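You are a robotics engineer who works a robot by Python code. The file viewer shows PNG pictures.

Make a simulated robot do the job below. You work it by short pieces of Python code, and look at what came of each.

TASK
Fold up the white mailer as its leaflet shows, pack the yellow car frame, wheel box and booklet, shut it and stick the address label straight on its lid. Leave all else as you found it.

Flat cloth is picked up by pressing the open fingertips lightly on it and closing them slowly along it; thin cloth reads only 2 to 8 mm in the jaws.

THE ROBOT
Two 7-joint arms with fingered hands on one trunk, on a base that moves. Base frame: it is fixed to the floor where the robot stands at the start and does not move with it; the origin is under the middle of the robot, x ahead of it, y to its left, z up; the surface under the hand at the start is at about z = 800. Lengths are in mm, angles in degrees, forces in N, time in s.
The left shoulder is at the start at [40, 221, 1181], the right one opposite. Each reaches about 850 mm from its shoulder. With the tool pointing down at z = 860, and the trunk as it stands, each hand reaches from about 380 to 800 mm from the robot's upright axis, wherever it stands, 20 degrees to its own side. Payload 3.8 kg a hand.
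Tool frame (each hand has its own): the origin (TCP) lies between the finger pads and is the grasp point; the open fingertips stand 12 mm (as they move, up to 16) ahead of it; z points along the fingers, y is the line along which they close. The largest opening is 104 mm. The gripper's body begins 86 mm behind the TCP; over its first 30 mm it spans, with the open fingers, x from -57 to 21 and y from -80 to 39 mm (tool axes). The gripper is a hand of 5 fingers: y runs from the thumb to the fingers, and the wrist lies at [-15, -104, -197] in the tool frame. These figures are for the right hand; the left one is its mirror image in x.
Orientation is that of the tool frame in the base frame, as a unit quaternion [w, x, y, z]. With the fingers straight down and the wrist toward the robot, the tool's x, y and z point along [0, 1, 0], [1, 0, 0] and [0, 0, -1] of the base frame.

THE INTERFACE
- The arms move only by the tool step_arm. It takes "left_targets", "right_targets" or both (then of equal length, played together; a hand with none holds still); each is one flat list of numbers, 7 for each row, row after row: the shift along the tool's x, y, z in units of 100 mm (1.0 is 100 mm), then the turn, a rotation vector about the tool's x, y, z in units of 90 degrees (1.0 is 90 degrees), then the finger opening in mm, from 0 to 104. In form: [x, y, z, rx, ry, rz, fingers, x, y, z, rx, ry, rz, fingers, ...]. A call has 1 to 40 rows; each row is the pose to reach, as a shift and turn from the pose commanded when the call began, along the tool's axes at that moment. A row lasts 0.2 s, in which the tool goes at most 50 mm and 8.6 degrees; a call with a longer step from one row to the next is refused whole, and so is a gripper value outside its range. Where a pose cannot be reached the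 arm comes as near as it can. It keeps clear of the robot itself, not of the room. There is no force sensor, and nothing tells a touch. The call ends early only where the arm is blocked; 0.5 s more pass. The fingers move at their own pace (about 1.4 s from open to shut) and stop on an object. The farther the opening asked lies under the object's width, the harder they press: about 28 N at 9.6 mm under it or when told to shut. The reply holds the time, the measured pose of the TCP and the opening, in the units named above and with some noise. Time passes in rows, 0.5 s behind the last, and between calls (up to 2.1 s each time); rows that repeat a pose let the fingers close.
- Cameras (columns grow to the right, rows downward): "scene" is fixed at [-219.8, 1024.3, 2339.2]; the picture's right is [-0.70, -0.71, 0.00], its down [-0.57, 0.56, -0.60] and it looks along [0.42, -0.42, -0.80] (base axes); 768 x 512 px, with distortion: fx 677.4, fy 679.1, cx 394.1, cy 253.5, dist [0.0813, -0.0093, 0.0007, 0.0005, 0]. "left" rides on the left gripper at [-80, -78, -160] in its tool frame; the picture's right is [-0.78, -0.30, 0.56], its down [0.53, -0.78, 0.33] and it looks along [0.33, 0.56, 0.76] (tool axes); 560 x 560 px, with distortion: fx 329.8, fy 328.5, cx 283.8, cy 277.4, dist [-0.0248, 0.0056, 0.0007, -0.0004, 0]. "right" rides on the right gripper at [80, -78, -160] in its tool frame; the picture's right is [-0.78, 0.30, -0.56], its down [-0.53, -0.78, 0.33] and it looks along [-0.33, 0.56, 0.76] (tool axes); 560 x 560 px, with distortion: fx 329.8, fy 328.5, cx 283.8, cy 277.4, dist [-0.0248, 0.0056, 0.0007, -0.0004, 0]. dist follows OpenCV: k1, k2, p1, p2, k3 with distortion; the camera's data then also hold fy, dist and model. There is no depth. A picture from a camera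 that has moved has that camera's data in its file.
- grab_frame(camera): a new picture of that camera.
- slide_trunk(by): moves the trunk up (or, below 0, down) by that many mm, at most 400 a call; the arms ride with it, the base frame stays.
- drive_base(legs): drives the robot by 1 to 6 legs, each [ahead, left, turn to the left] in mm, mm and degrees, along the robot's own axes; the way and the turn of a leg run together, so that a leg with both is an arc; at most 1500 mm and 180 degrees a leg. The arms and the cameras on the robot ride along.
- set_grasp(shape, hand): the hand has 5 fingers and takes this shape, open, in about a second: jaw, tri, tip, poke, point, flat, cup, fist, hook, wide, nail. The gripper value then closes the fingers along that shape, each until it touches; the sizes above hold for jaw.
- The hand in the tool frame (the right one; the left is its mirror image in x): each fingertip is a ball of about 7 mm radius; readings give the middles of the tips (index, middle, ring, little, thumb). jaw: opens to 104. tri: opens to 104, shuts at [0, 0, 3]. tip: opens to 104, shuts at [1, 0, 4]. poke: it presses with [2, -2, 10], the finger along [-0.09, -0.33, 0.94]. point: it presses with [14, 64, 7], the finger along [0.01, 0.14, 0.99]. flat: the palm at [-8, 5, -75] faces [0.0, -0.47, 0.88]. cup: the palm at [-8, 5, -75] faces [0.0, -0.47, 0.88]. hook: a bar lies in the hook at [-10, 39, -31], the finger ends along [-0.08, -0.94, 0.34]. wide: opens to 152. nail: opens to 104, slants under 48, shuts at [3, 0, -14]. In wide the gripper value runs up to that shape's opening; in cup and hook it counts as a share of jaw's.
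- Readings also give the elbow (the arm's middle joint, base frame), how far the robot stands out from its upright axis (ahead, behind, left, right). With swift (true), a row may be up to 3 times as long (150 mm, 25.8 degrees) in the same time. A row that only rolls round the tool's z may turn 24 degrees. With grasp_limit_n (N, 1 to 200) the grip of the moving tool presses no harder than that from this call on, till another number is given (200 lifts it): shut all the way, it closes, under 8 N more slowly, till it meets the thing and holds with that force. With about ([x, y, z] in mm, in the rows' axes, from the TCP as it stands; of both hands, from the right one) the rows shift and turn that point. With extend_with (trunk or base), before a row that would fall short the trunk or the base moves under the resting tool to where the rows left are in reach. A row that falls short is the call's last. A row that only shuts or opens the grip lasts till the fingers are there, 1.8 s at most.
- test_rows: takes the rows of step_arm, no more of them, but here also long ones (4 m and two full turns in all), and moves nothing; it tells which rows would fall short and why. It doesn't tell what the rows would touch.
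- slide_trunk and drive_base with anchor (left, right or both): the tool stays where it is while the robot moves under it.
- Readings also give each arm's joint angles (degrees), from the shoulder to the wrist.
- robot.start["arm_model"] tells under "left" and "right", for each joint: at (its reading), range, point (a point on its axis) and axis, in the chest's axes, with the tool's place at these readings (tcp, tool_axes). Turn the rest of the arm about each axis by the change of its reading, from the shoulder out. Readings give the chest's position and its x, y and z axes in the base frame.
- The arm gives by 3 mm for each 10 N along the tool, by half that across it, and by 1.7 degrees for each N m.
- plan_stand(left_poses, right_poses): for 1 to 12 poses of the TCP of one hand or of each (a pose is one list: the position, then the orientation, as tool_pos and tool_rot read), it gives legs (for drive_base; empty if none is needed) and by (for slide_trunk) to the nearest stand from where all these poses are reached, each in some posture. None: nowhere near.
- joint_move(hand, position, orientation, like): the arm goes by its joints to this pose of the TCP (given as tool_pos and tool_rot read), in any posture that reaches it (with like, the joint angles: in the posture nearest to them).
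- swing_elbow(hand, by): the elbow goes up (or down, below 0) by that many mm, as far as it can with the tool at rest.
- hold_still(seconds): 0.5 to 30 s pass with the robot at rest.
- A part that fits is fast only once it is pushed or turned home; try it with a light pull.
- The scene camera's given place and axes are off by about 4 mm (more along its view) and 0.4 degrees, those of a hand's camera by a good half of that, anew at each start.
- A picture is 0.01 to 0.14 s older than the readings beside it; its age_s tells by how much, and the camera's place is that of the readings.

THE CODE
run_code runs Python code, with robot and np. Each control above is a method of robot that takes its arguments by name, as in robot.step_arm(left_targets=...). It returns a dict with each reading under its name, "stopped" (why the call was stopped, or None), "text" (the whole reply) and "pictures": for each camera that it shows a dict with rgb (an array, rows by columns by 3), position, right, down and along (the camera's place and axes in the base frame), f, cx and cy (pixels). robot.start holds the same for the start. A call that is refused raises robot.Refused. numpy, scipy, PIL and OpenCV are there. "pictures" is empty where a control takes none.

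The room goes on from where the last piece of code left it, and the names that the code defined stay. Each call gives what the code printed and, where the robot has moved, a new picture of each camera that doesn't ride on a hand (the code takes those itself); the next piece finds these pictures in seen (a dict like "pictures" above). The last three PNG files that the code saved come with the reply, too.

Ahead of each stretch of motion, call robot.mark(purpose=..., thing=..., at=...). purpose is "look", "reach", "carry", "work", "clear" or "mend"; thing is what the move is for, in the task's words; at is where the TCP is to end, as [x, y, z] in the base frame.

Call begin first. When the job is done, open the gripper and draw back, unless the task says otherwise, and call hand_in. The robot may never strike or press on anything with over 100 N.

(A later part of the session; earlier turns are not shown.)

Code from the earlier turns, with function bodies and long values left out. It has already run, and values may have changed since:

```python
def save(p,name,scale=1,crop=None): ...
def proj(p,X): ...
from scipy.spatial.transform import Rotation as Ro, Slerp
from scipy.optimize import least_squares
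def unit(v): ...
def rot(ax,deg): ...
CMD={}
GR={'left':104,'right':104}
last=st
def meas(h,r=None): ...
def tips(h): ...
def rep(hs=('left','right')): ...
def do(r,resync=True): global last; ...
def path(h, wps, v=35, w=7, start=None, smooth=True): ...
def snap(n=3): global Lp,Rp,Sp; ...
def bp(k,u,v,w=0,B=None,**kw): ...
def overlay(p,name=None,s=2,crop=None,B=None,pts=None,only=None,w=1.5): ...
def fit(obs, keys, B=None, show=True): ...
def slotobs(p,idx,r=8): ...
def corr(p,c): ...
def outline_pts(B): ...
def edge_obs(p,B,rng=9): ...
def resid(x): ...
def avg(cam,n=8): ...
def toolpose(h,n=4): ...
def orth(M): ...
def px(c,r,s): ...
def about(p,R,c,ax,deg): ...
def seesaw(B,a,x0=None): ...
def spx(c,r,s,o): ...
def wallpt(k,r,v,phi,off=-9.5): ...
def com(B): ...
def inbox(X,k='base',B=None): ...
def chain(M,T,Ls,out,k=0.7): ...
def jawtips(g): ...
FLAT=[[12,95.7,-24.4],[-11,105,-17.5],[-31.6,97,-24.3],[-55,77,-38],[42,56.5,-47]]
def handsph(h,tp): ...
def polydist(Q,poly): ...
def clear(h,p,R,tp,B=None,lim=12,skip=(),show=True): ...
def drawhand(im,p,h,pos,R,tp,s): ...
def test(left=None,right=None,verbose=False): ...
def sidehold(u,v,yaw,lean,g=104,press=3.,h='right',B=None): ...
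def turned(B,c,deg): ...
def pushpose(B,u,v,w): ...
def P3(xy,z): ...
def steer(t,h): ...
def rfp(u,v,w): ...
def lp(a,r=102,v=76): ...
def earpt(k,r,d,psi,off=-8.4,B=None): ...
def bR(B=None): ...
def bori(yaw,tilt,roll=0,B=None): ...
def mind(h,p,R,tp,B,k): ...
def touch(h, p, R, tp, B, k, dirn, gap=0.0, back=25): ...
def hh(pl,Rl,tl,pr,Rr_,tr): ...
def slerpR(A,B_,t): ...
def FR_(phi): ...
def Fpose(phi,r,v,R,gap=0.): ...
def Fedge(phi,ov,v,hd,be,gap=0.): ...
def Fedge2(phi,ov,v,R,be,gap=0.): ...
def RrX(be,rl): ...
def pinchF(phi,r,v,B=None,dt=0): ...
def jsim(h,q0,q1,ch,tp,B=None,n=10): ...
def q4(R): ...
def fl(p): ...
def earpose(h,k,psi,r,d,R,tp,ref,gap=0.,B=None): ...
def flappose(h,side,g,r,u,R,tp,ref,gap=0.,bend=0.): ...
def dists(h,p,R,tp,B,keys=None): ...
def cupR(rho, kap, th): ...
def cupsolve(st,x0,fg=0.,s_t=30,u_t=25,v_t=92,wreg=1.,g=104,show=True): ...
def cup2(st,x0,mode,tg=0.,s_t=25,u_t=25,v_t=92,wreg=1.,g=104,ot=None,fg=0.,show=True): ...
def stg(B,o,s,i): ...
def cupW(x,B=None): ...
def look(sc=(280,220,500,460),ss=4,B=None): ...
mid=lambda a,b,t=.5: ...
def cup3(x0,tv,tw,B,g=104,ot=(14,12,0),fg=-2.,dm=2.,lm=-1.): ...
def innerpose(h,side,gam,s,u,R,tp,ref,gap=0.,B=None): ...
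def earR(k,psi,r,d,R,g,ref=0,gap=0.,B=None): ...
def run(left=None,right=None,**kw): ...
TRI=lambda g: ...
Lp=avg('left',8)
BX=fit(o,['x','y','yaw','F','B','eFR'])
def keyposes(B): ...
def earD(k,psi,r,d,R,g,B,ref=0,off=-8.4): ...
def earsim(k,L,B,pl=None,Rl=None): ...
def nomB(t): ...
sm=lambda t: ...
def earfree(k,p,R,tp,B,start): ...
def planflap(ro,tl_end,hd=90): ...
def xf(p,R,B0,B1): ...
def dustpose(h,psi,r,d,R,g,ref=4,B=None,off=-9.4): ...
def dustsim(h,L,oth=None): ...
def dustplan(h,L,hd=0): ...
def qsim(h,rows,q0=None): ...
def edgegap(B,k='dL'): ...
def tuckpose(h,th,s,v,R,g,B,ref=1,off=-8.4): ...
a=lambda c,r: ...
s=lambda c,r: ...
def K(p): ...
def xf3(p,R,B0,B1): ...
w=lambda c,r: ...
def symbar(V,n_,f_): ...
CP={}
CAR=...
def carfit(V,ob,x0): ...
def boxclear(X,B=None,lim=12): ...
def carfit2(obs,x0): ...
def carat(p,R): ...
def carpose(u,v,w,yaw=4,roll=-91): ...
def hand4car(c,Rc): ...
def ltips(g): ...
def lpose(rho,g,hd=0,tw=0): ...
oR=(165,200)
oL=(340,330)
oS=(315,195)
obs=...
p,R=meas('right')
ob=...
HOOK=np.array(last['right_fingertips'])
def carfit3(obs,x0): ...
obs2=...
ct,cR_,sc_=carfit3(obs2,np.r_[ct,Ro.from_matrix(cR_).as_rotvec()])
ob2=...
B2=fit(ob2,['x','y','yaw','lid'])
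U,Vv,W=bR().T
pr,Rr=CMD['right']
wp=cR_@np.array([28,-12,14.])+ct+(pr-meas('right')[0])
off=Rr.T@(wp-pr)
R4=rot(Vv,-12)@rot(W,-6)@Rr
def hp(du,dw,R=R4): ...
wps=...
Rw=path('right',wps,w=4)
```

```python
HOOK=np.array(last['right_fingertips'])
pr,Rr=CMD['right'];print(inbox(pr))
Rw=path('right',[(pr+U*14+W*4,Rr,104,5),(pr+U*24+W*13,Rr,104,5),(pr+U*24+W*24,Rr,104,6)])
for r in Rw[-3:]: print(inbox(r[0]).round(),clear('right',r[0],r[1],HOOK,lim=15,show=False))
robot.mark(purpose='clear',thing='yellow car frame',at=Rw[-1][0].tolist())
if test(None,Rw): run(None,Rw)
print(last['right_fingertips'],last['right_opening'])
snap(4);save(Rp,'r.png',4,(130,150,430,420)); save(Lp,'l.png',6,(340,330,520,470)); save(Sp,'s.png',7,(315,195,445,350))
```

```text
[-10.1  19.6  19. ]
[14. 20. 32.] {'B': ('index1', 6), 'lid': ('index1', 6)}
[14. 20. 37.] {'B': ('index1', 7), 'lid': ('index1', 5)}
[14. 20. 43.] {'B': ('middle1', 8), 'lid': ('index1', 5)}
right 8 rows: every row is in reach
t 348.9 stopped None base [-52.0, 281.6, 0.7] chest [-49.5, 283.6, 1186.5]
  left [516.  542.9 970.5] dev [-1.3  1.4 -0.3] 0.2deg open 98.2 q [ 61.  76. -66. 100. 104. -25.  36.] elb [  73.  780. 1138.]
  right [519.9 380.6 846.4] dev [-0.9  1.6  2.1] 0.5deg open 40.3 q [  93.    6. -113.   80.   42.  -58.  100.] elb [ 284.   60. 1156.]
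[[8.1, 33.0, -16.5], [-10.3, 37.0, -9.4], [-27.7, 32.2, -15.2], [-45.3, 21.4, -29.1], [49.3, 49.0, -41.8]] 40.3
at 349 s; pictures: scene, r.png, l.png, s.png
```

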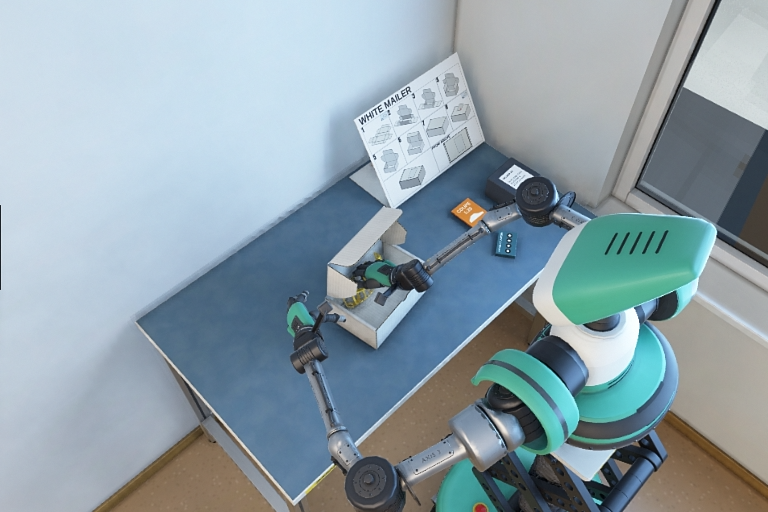

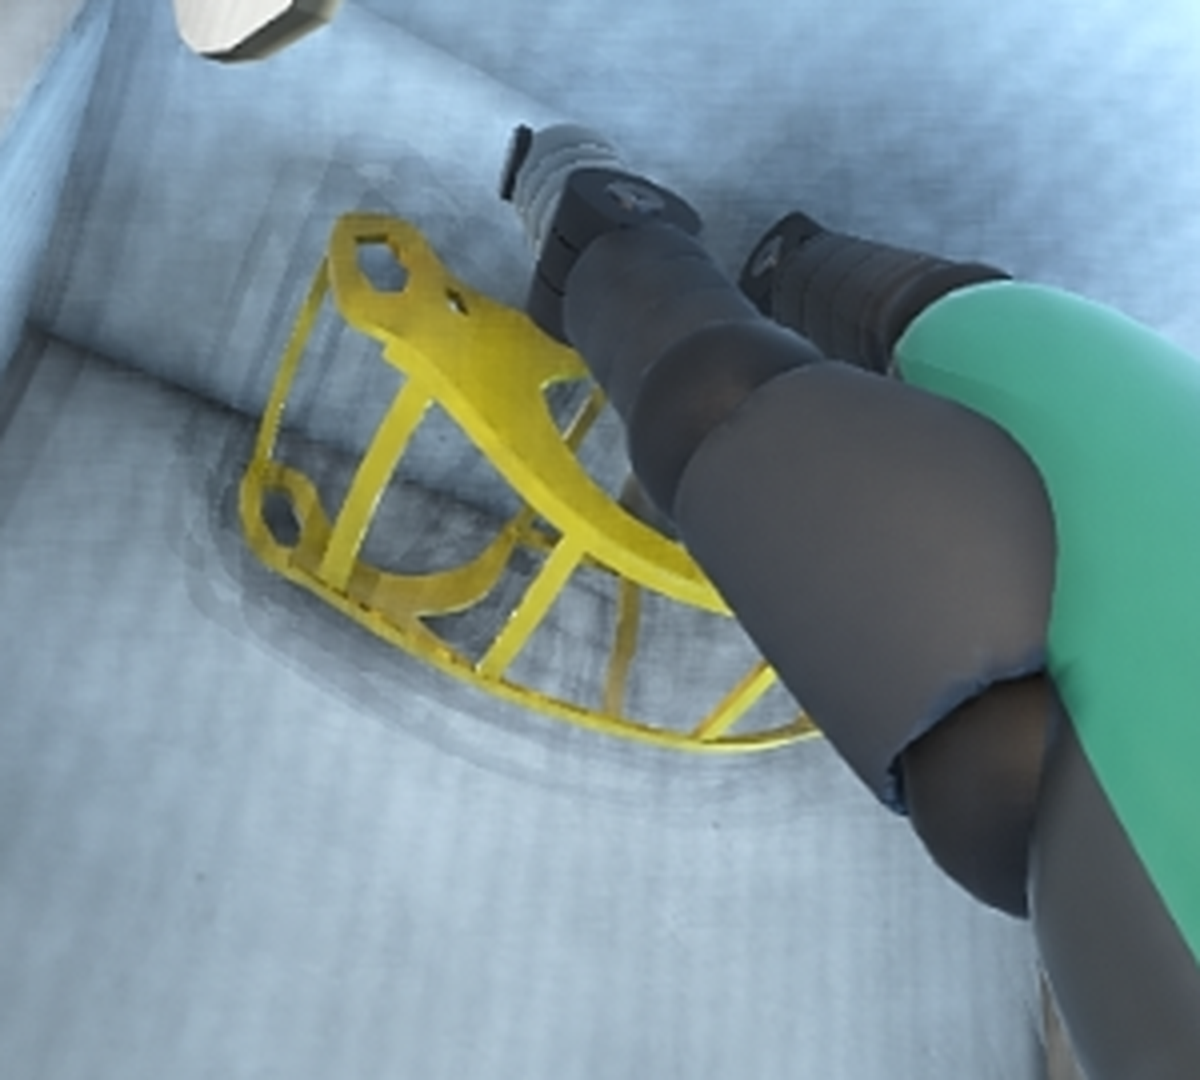

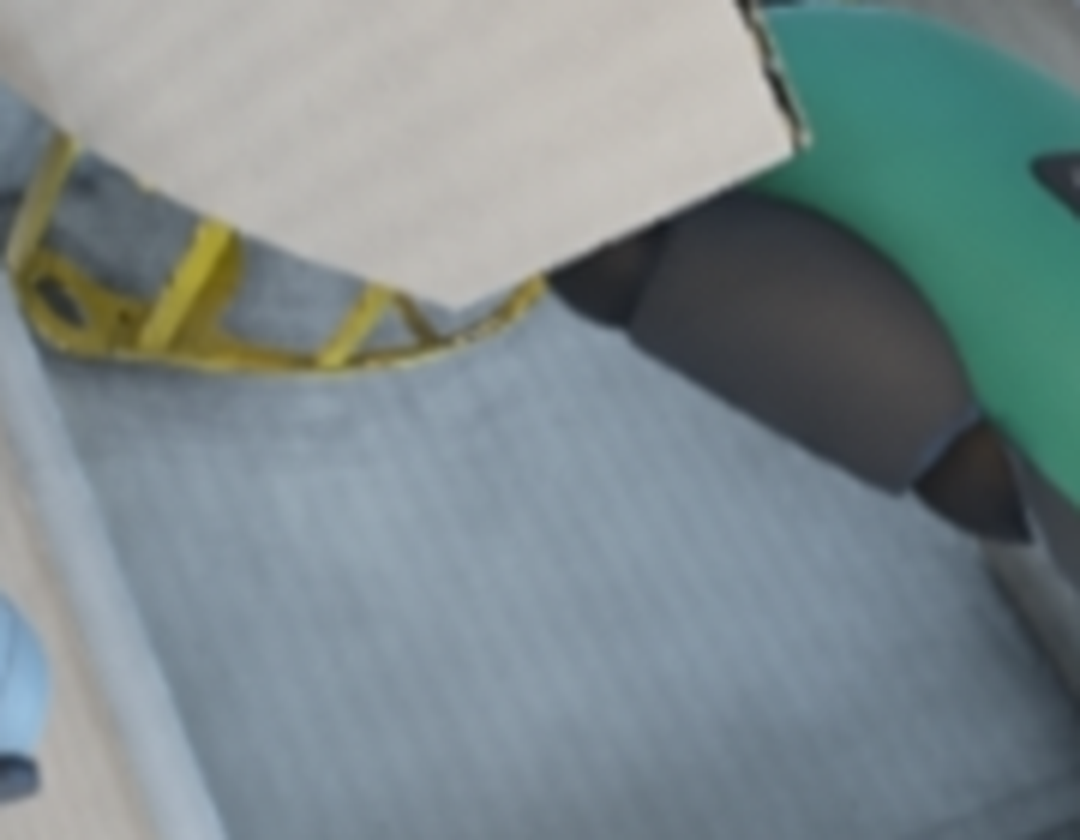

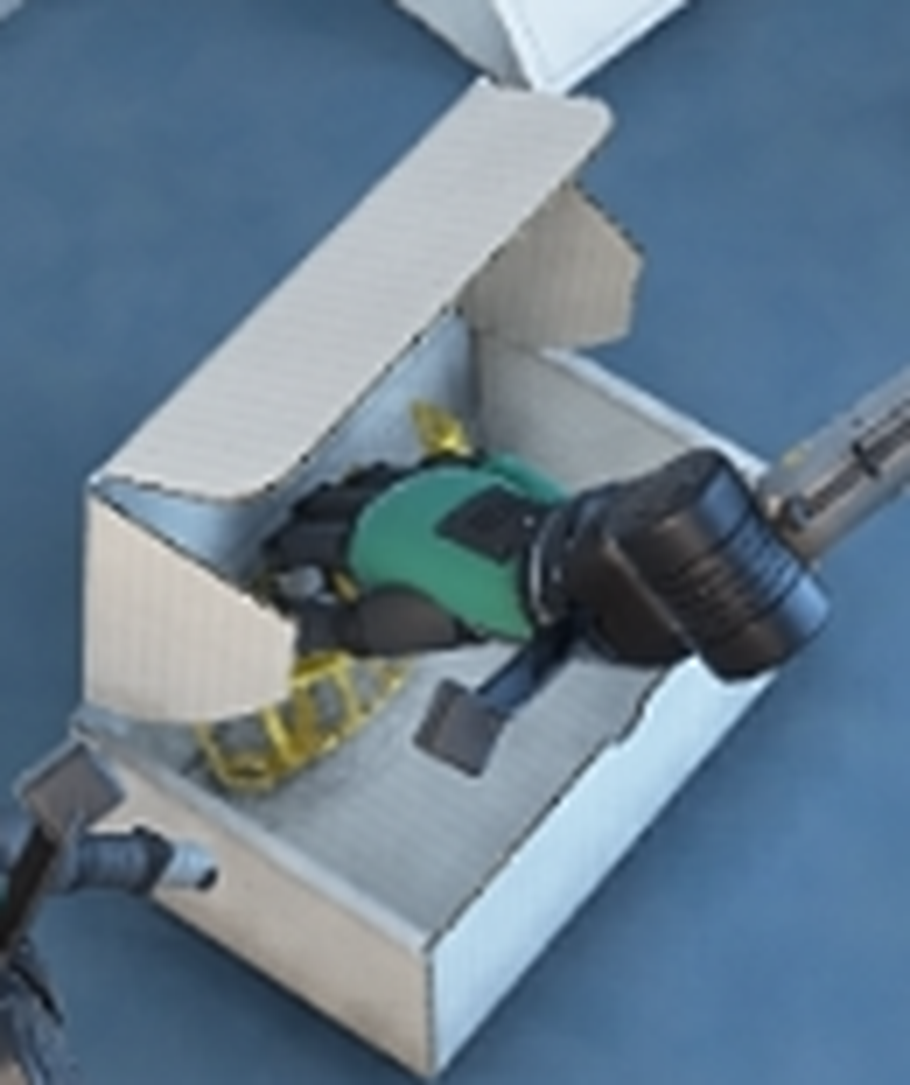

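```python
pr,Rr=CMD['right']
R5=bori(-5,-20,2)
off=np.array([-10,52,-20.])
def hp(u,v,w,R): return bp('base',u,v,w)-R@off
print(inbox(pr+Rr@off))
wps=[(hp(30,3,75,slerpR(Rr,R5,.5)),slerpR(Rr,R5,.5),104,12),(hp(0,2,72,R5),R5,104,10),(hp(4,2,60,R5),R5,104,6),(hp(14,2,49,R5),R5,104,6)]
Rw=path('right',wps,w=5)
for r in Rw: print(inbox(r[0]).round(),inbox(r[0]+r[1]@off).round(),clear('right',r[0],r[1],HOOK,lim=15,show=False))
e=Rw[-1];print(inbox(np.array(FLAT)@e[1].T+e[0]));clear('right',e[0],e[1],FLAT,lim=25)
print(qsim('right',Rw));test(None,Rw)
```

```text
[60.7 -0.2 68. ]
[ 4. 20. 48.] [52.  1. 70.] {'B': ('middle1', 15), 'lid': ('index1', 11)}
[-6. 20. 53.] [44.  2. 72.] {}
[-16.  20.  59.] [35.  2. 74.] {}
[-26.  20.  63.] [27.  3. 75.] {}
[-35.  19.  66.] [18.  3. 74.] {}
[-44.  18.  68.] [10.  2. 73.] {}
[-53.  17.  71.] [ 1.  2. 72.] {}
[-53.  17.  67.] [ 2.  2. 67.] {}
[-51.  17.  61.] [ 3.  2. 62.] {}
[-48.  17.  57.] [ 6.  2. 57.] {}
[-44.  17.  53.] [10.  2. 53.] {}
[-41.  17.  48.] [14.  2. 49.] {}
[[ 58.4  20.6  39. ]
 [ 62.7  -2.5  28.5]
 [ 55.7 -22.9  36.9]
 [ 39.6 -45.7  55.8]
 [ 31.9  51.8  74.6]]
{'base': ('middle3', 20), 'B': ('middle3', 10), 'table': ('middle3', 23)}
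('emax 0 mmin 30 dq 6', array([ 82.,   7., -91.,  71.,  64., -74.,  65.]))
right 12 rows: every row is in reach
at 349 s; pictures: scene
```

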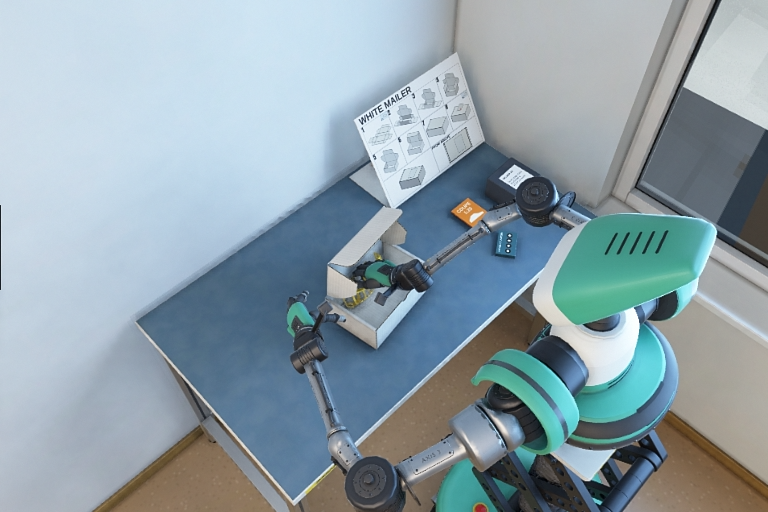

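```python
wps=[(hp(27,3,75,slerpR(Rr,R5,.5)),slerpR(Rr,R5,.5),104,13),(hp(-5,2,72,R5),R5,104,11),(hp(-2,2,60,R5),R5,104,6),(hp(8,2,50,R5),R5,104,6)]
Rw=path('right',wps,w=5)
robot.mark(purpose='mend',thing='yellow car frame',at=Rw[-1][0].tolist())
if test(None,Rw): run(None,Rw)
snap(2);save(Rp,'r0.png',2)
clear('right',*meas('right'),HOOK,lim=25)
```

```text
right 12 rows: every row is in reach
t 352.0 stopped None base [-52.0, 281.6, 0.7] chest [-49.1, 282.3, 1183.9]
  left [515.9 543.  970.8] dev [-1.4  1.5  0. ] 0.2deg open 98.2 q [ 61.  76. -66. 101. 104. -26.  36.] elb [  74.  783. 1136.]
  right [461.8 365.2 850.9] dev [ 0.4 -1.5  0.3] 0.1deg open 40.3 q [  93.    7. -105.   74.   76.  -66.   70.] elb [ 286.   60. 1159.]
{}
at 352 s; pictures: scene, r0.png
```

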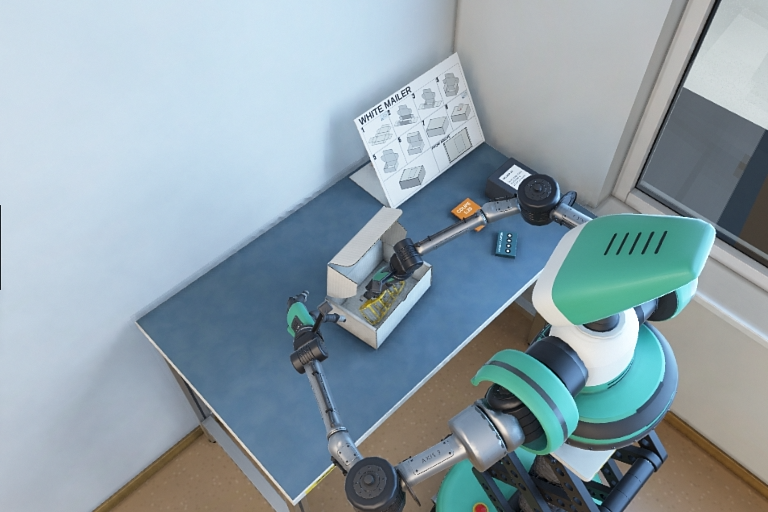

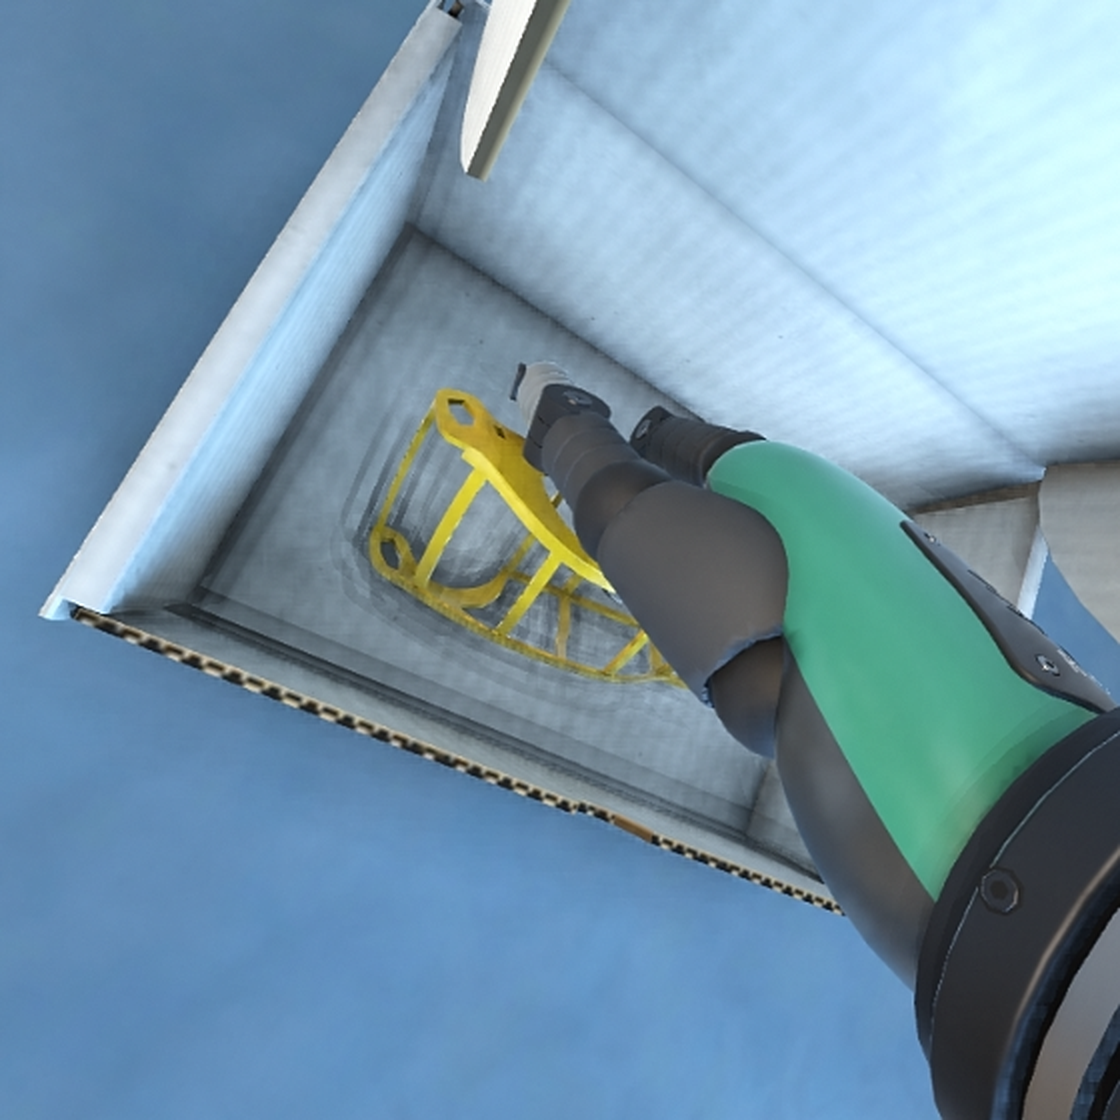

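```python
robot.mark(purpose='clear',thing='yellow car frame',at=CMD['right'][0].tolist())
do(robot.set_grasp(shape='flat',hand='right'),False);GR['right']=104
rep();print(last['right_fingertips'],last['right_opening'])
snap(3)
snap(4);save(Rp,'r.png',2); save(Lp,'l.png',4,(300,300,560,560)); save(Sp,'s.png',7,(315,195,445,350))
```

```text
t 352.9 stopped None base [-52.0, 281.6, 0.7] chest [-49.3, 282.3, 1183.9]
  left [515.7 543.1 970.8] dev [-1.6  1.6  0. ] 0.2deg open 98.2 q [ 61.  76. -66. 101. 104. -26.  36.] elb [  74.  783. 1136.]
  right [461.7 365.  851.3] dev [ 0.3 -1.7  0.7] 0.4deg open 96.1 q [  93.    7. -105.   75.   75.  -66.   70.] elb [ 286.   60. 1159.]
[[11.0, 93.2, -21.6], [-11.7, 104.3, -15.8], [-31.7, 93.7, -20.1], [-54.2, 70.0, -30.8], [43.1, 54.2, -47.2]] 96.1
at 353 s; pictures: scene, r.png, l.png, s.png
```

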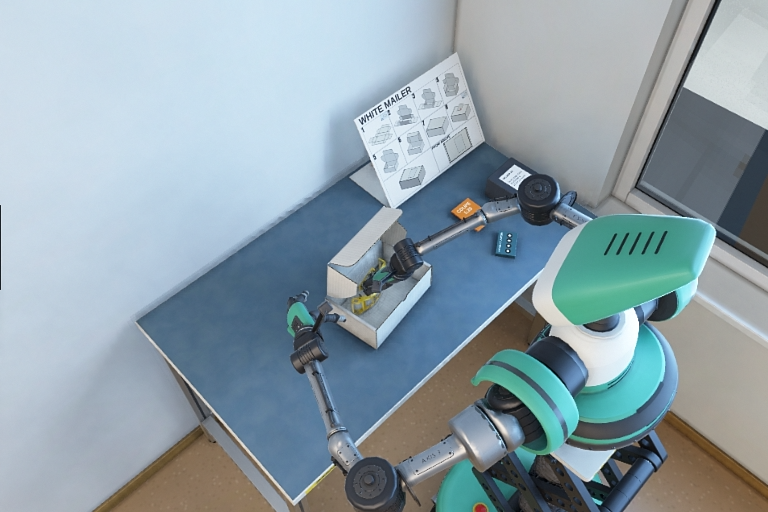

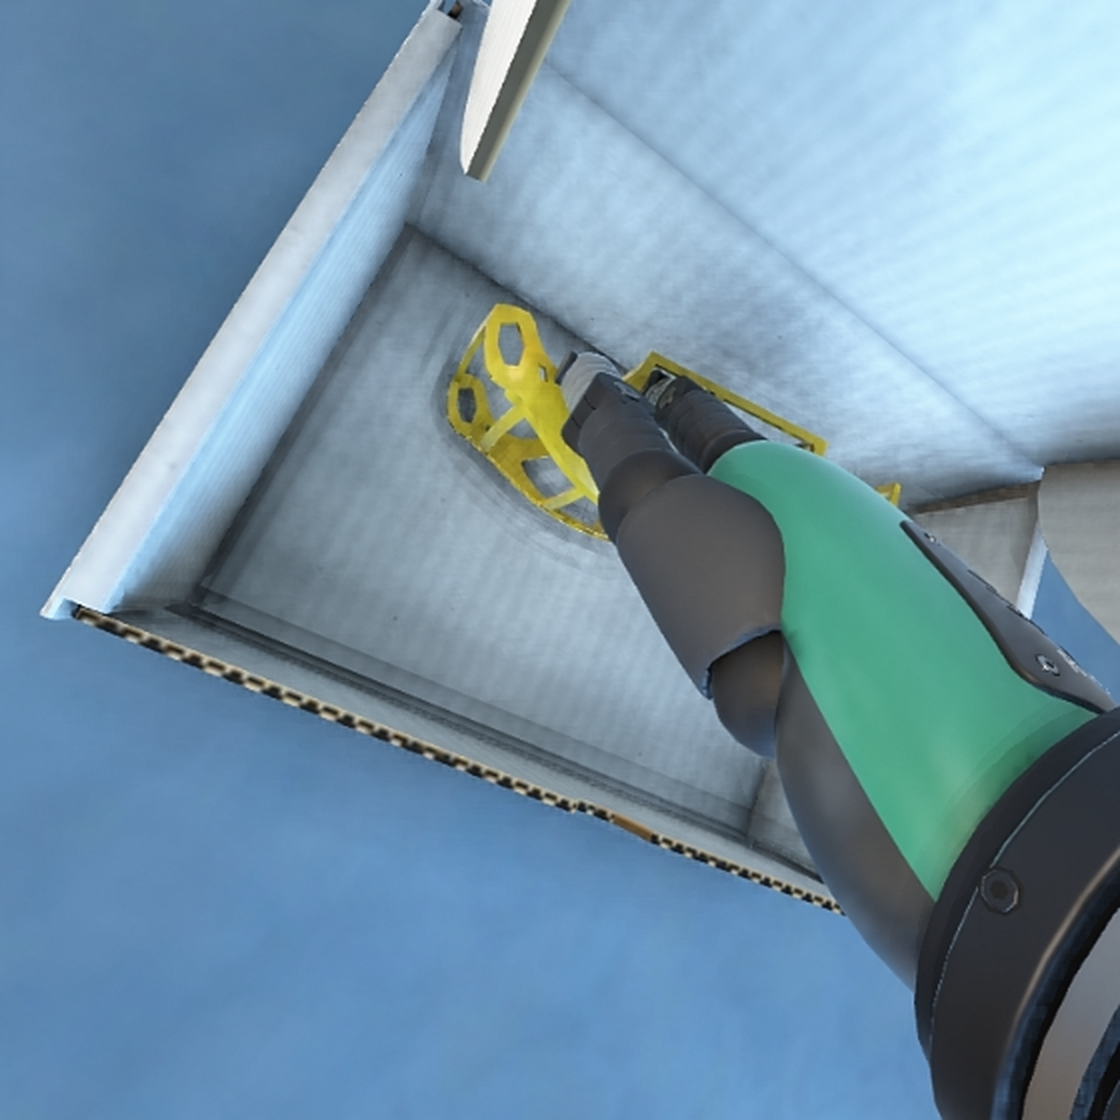

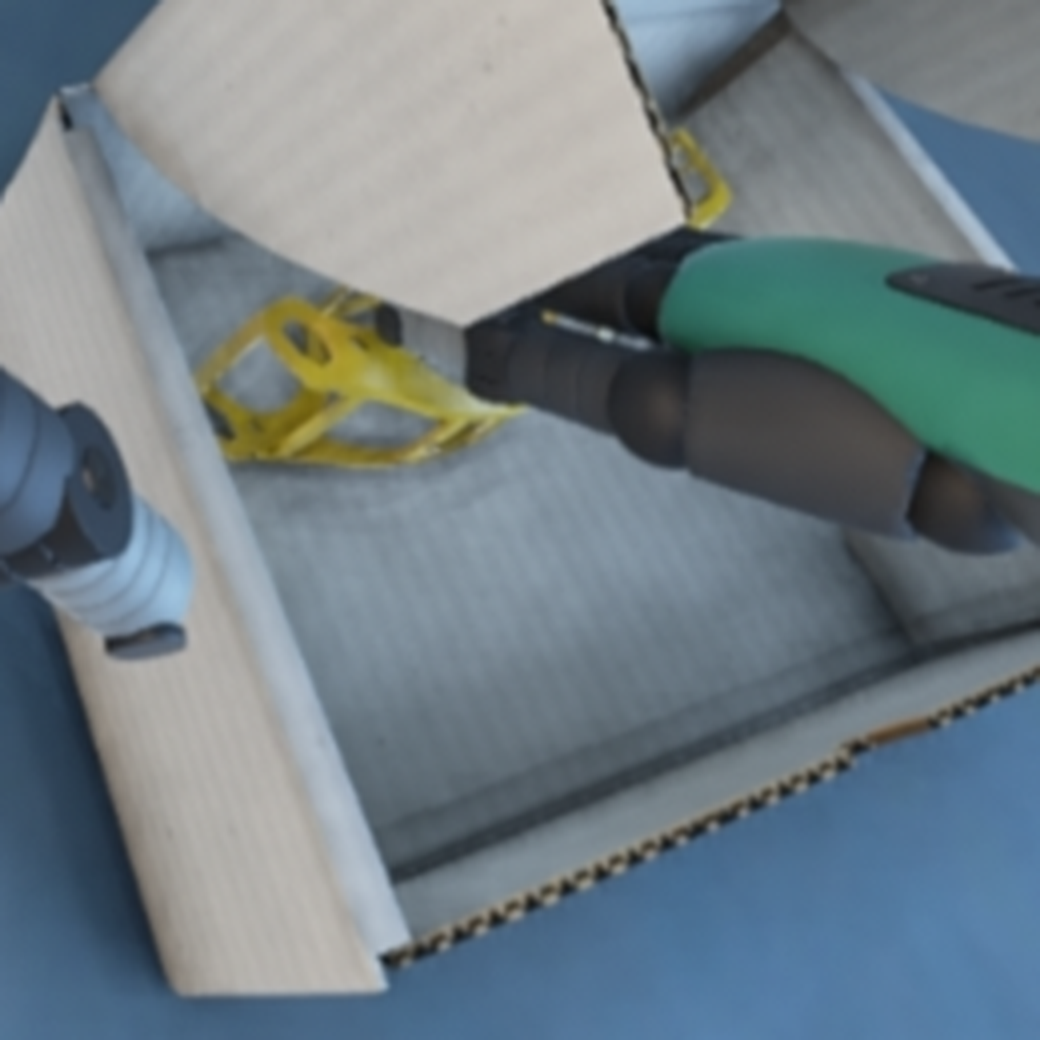

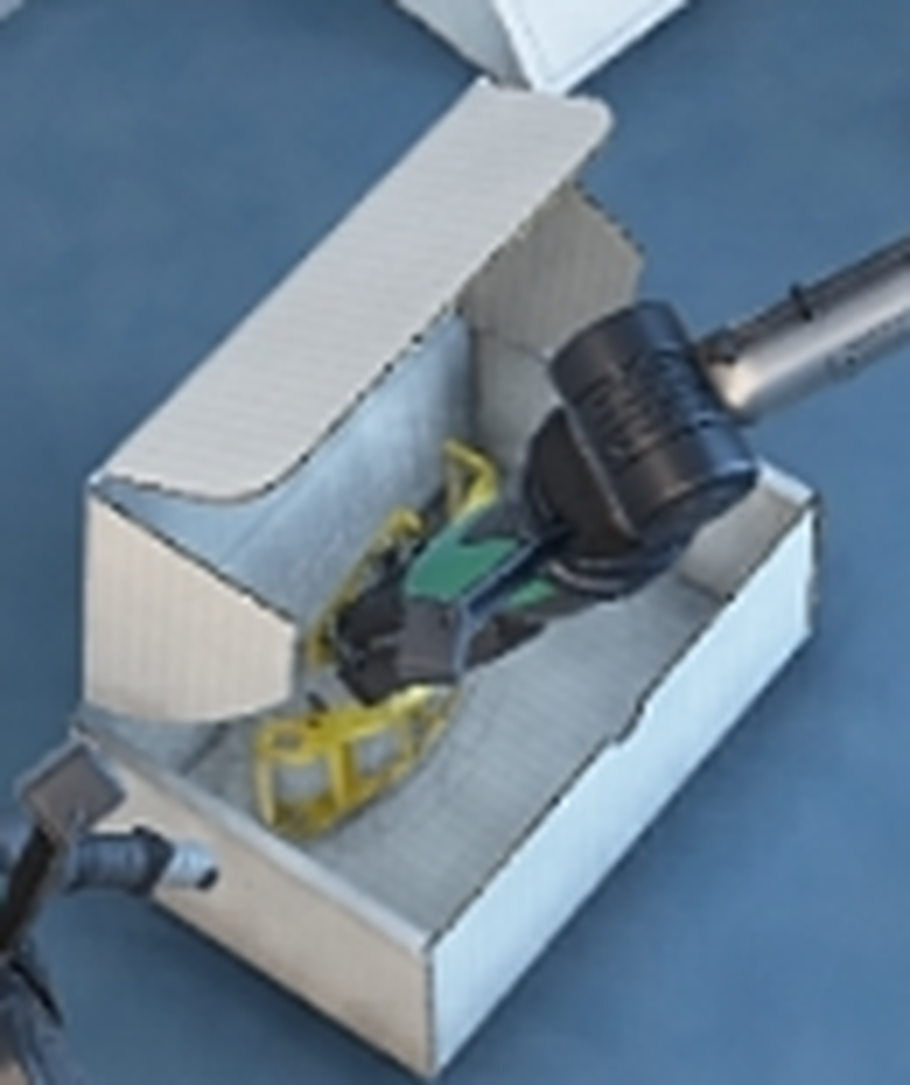

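```python
pr,Rr=CMD['right']
d=unit(-0.36*U+0.93*W)
Rw=path('right',[(pr+d*20,Rr,104,5),(pr+d*55,Rr,104,9)])
robot.mark(purpose='clear',thing='yellow car frame',at=Rw[-1][0].tolist())
if test(None,Rw): run(None,Rw)
print(last['right_fingertips'],last['right_opening'])
snap(4);save(Rp,'r.png',2); save(Lp,'l.png',4,(300,300,560,560)); save(Sp,'s.png',7,(315,195,445,350))
```

```text
right 8 rows: every row is in reach
t 356.2 stopped None base [-52.0, 281.6, 0.7] chest [-48.9, 282.9, 1185.7]
  left [516.  543.1 970.7] dev [-1.3  1.6 -0.1] 0.2deg open 98.2 q [ 61.  76. -66. 100. 104. -25.  36.] elb [  72.  784. 1138.]
  right [441.3 363.  902.5] dev [-0.5 -0.5  0.6] 0.2deg open 0.0 q [  99.   10. -103.   83.   78.  -71.   73.] elb [ 286.   42. 1191.]
[[11.9, 96.1, -23.7], [-11.2, 105.2, -18.8], [-33.5, 98.9, -25.0], [-55.0, 73.7, -35.4], [41.2, 56.5, -46.7]] 0.0
at 356 s; pictures: scene, r.png, l.png, s.png
```

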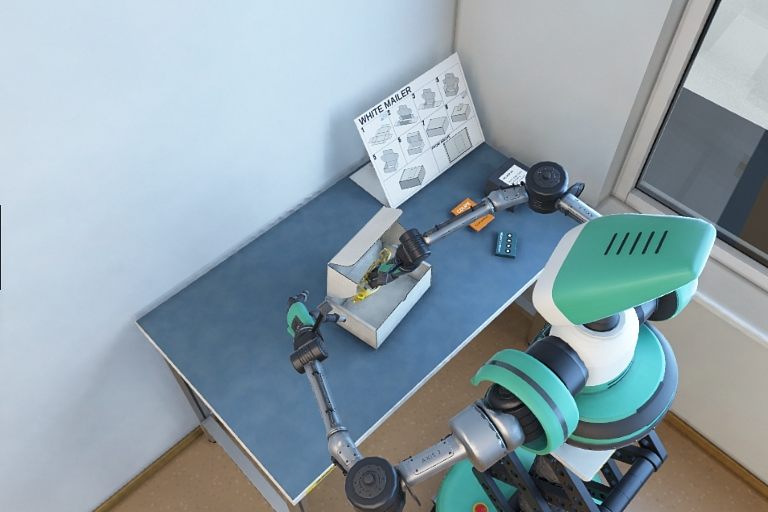

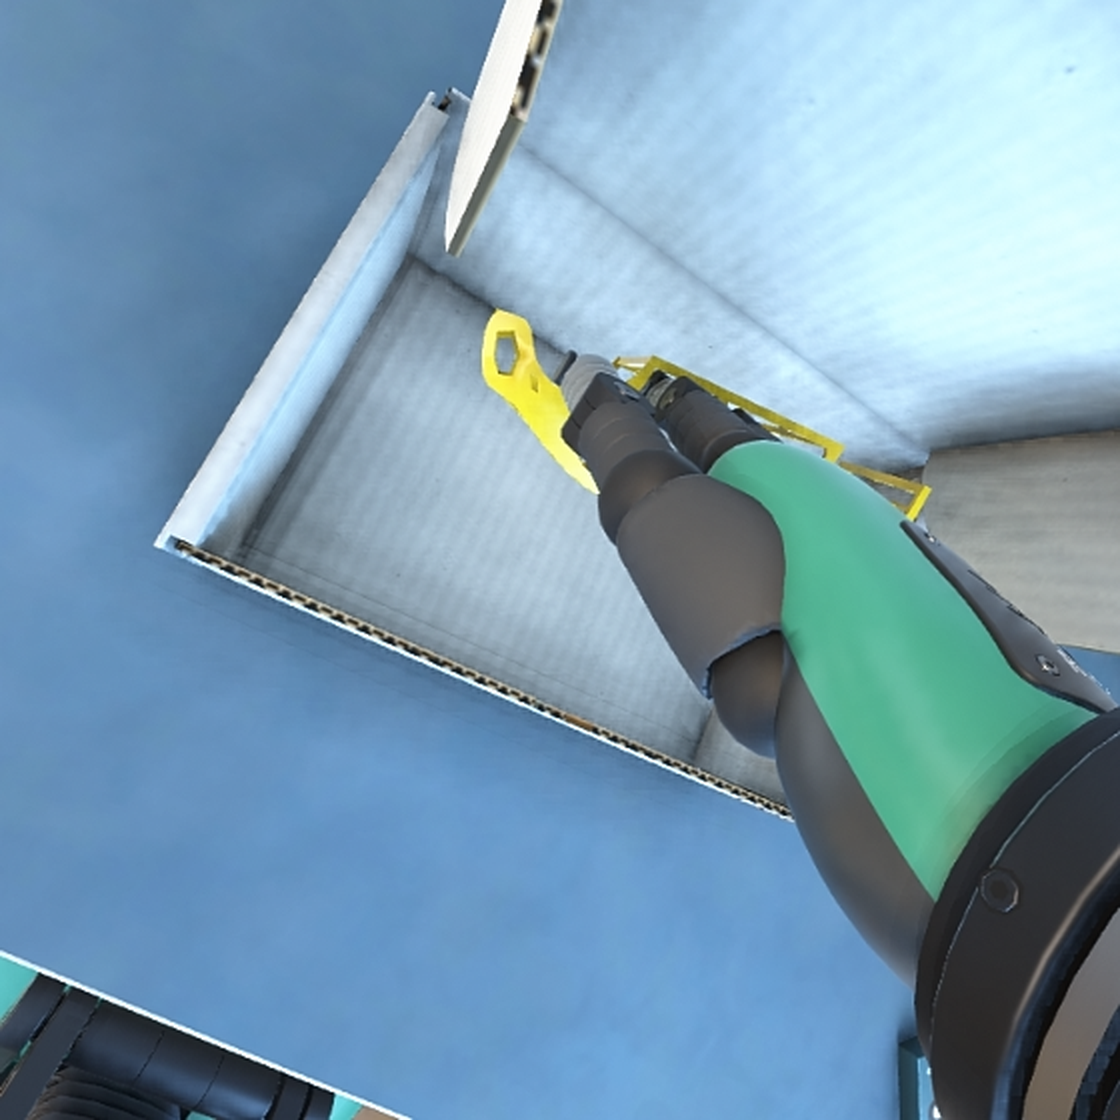

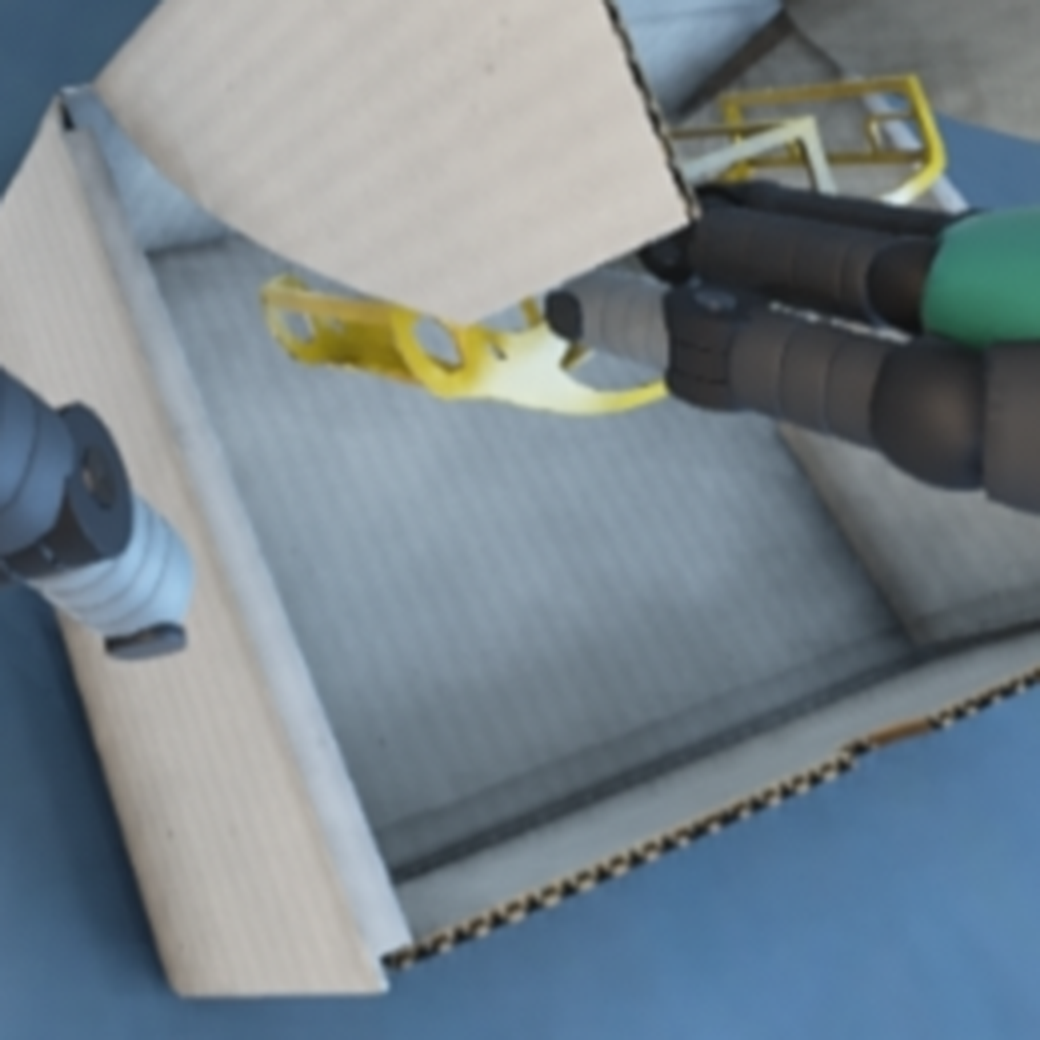

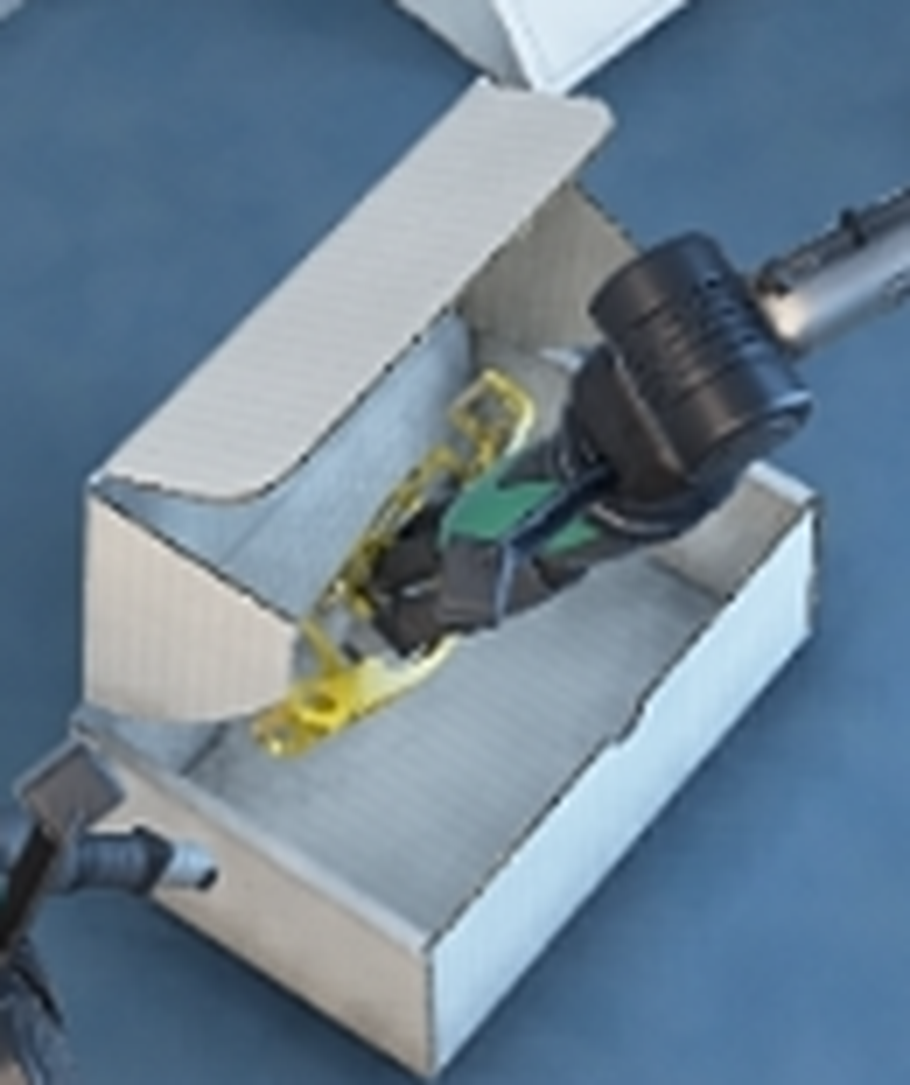

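```python
snap(6)
save(Rp,'r.png',5,(230,135,480,290)); save(Lp,'l.png',6,(350,300,560,430)); save(Sp,'s.png',12,(340,235,415,315))
```

```text
at 356 s; pictures: r.png, l.png, s.png
```

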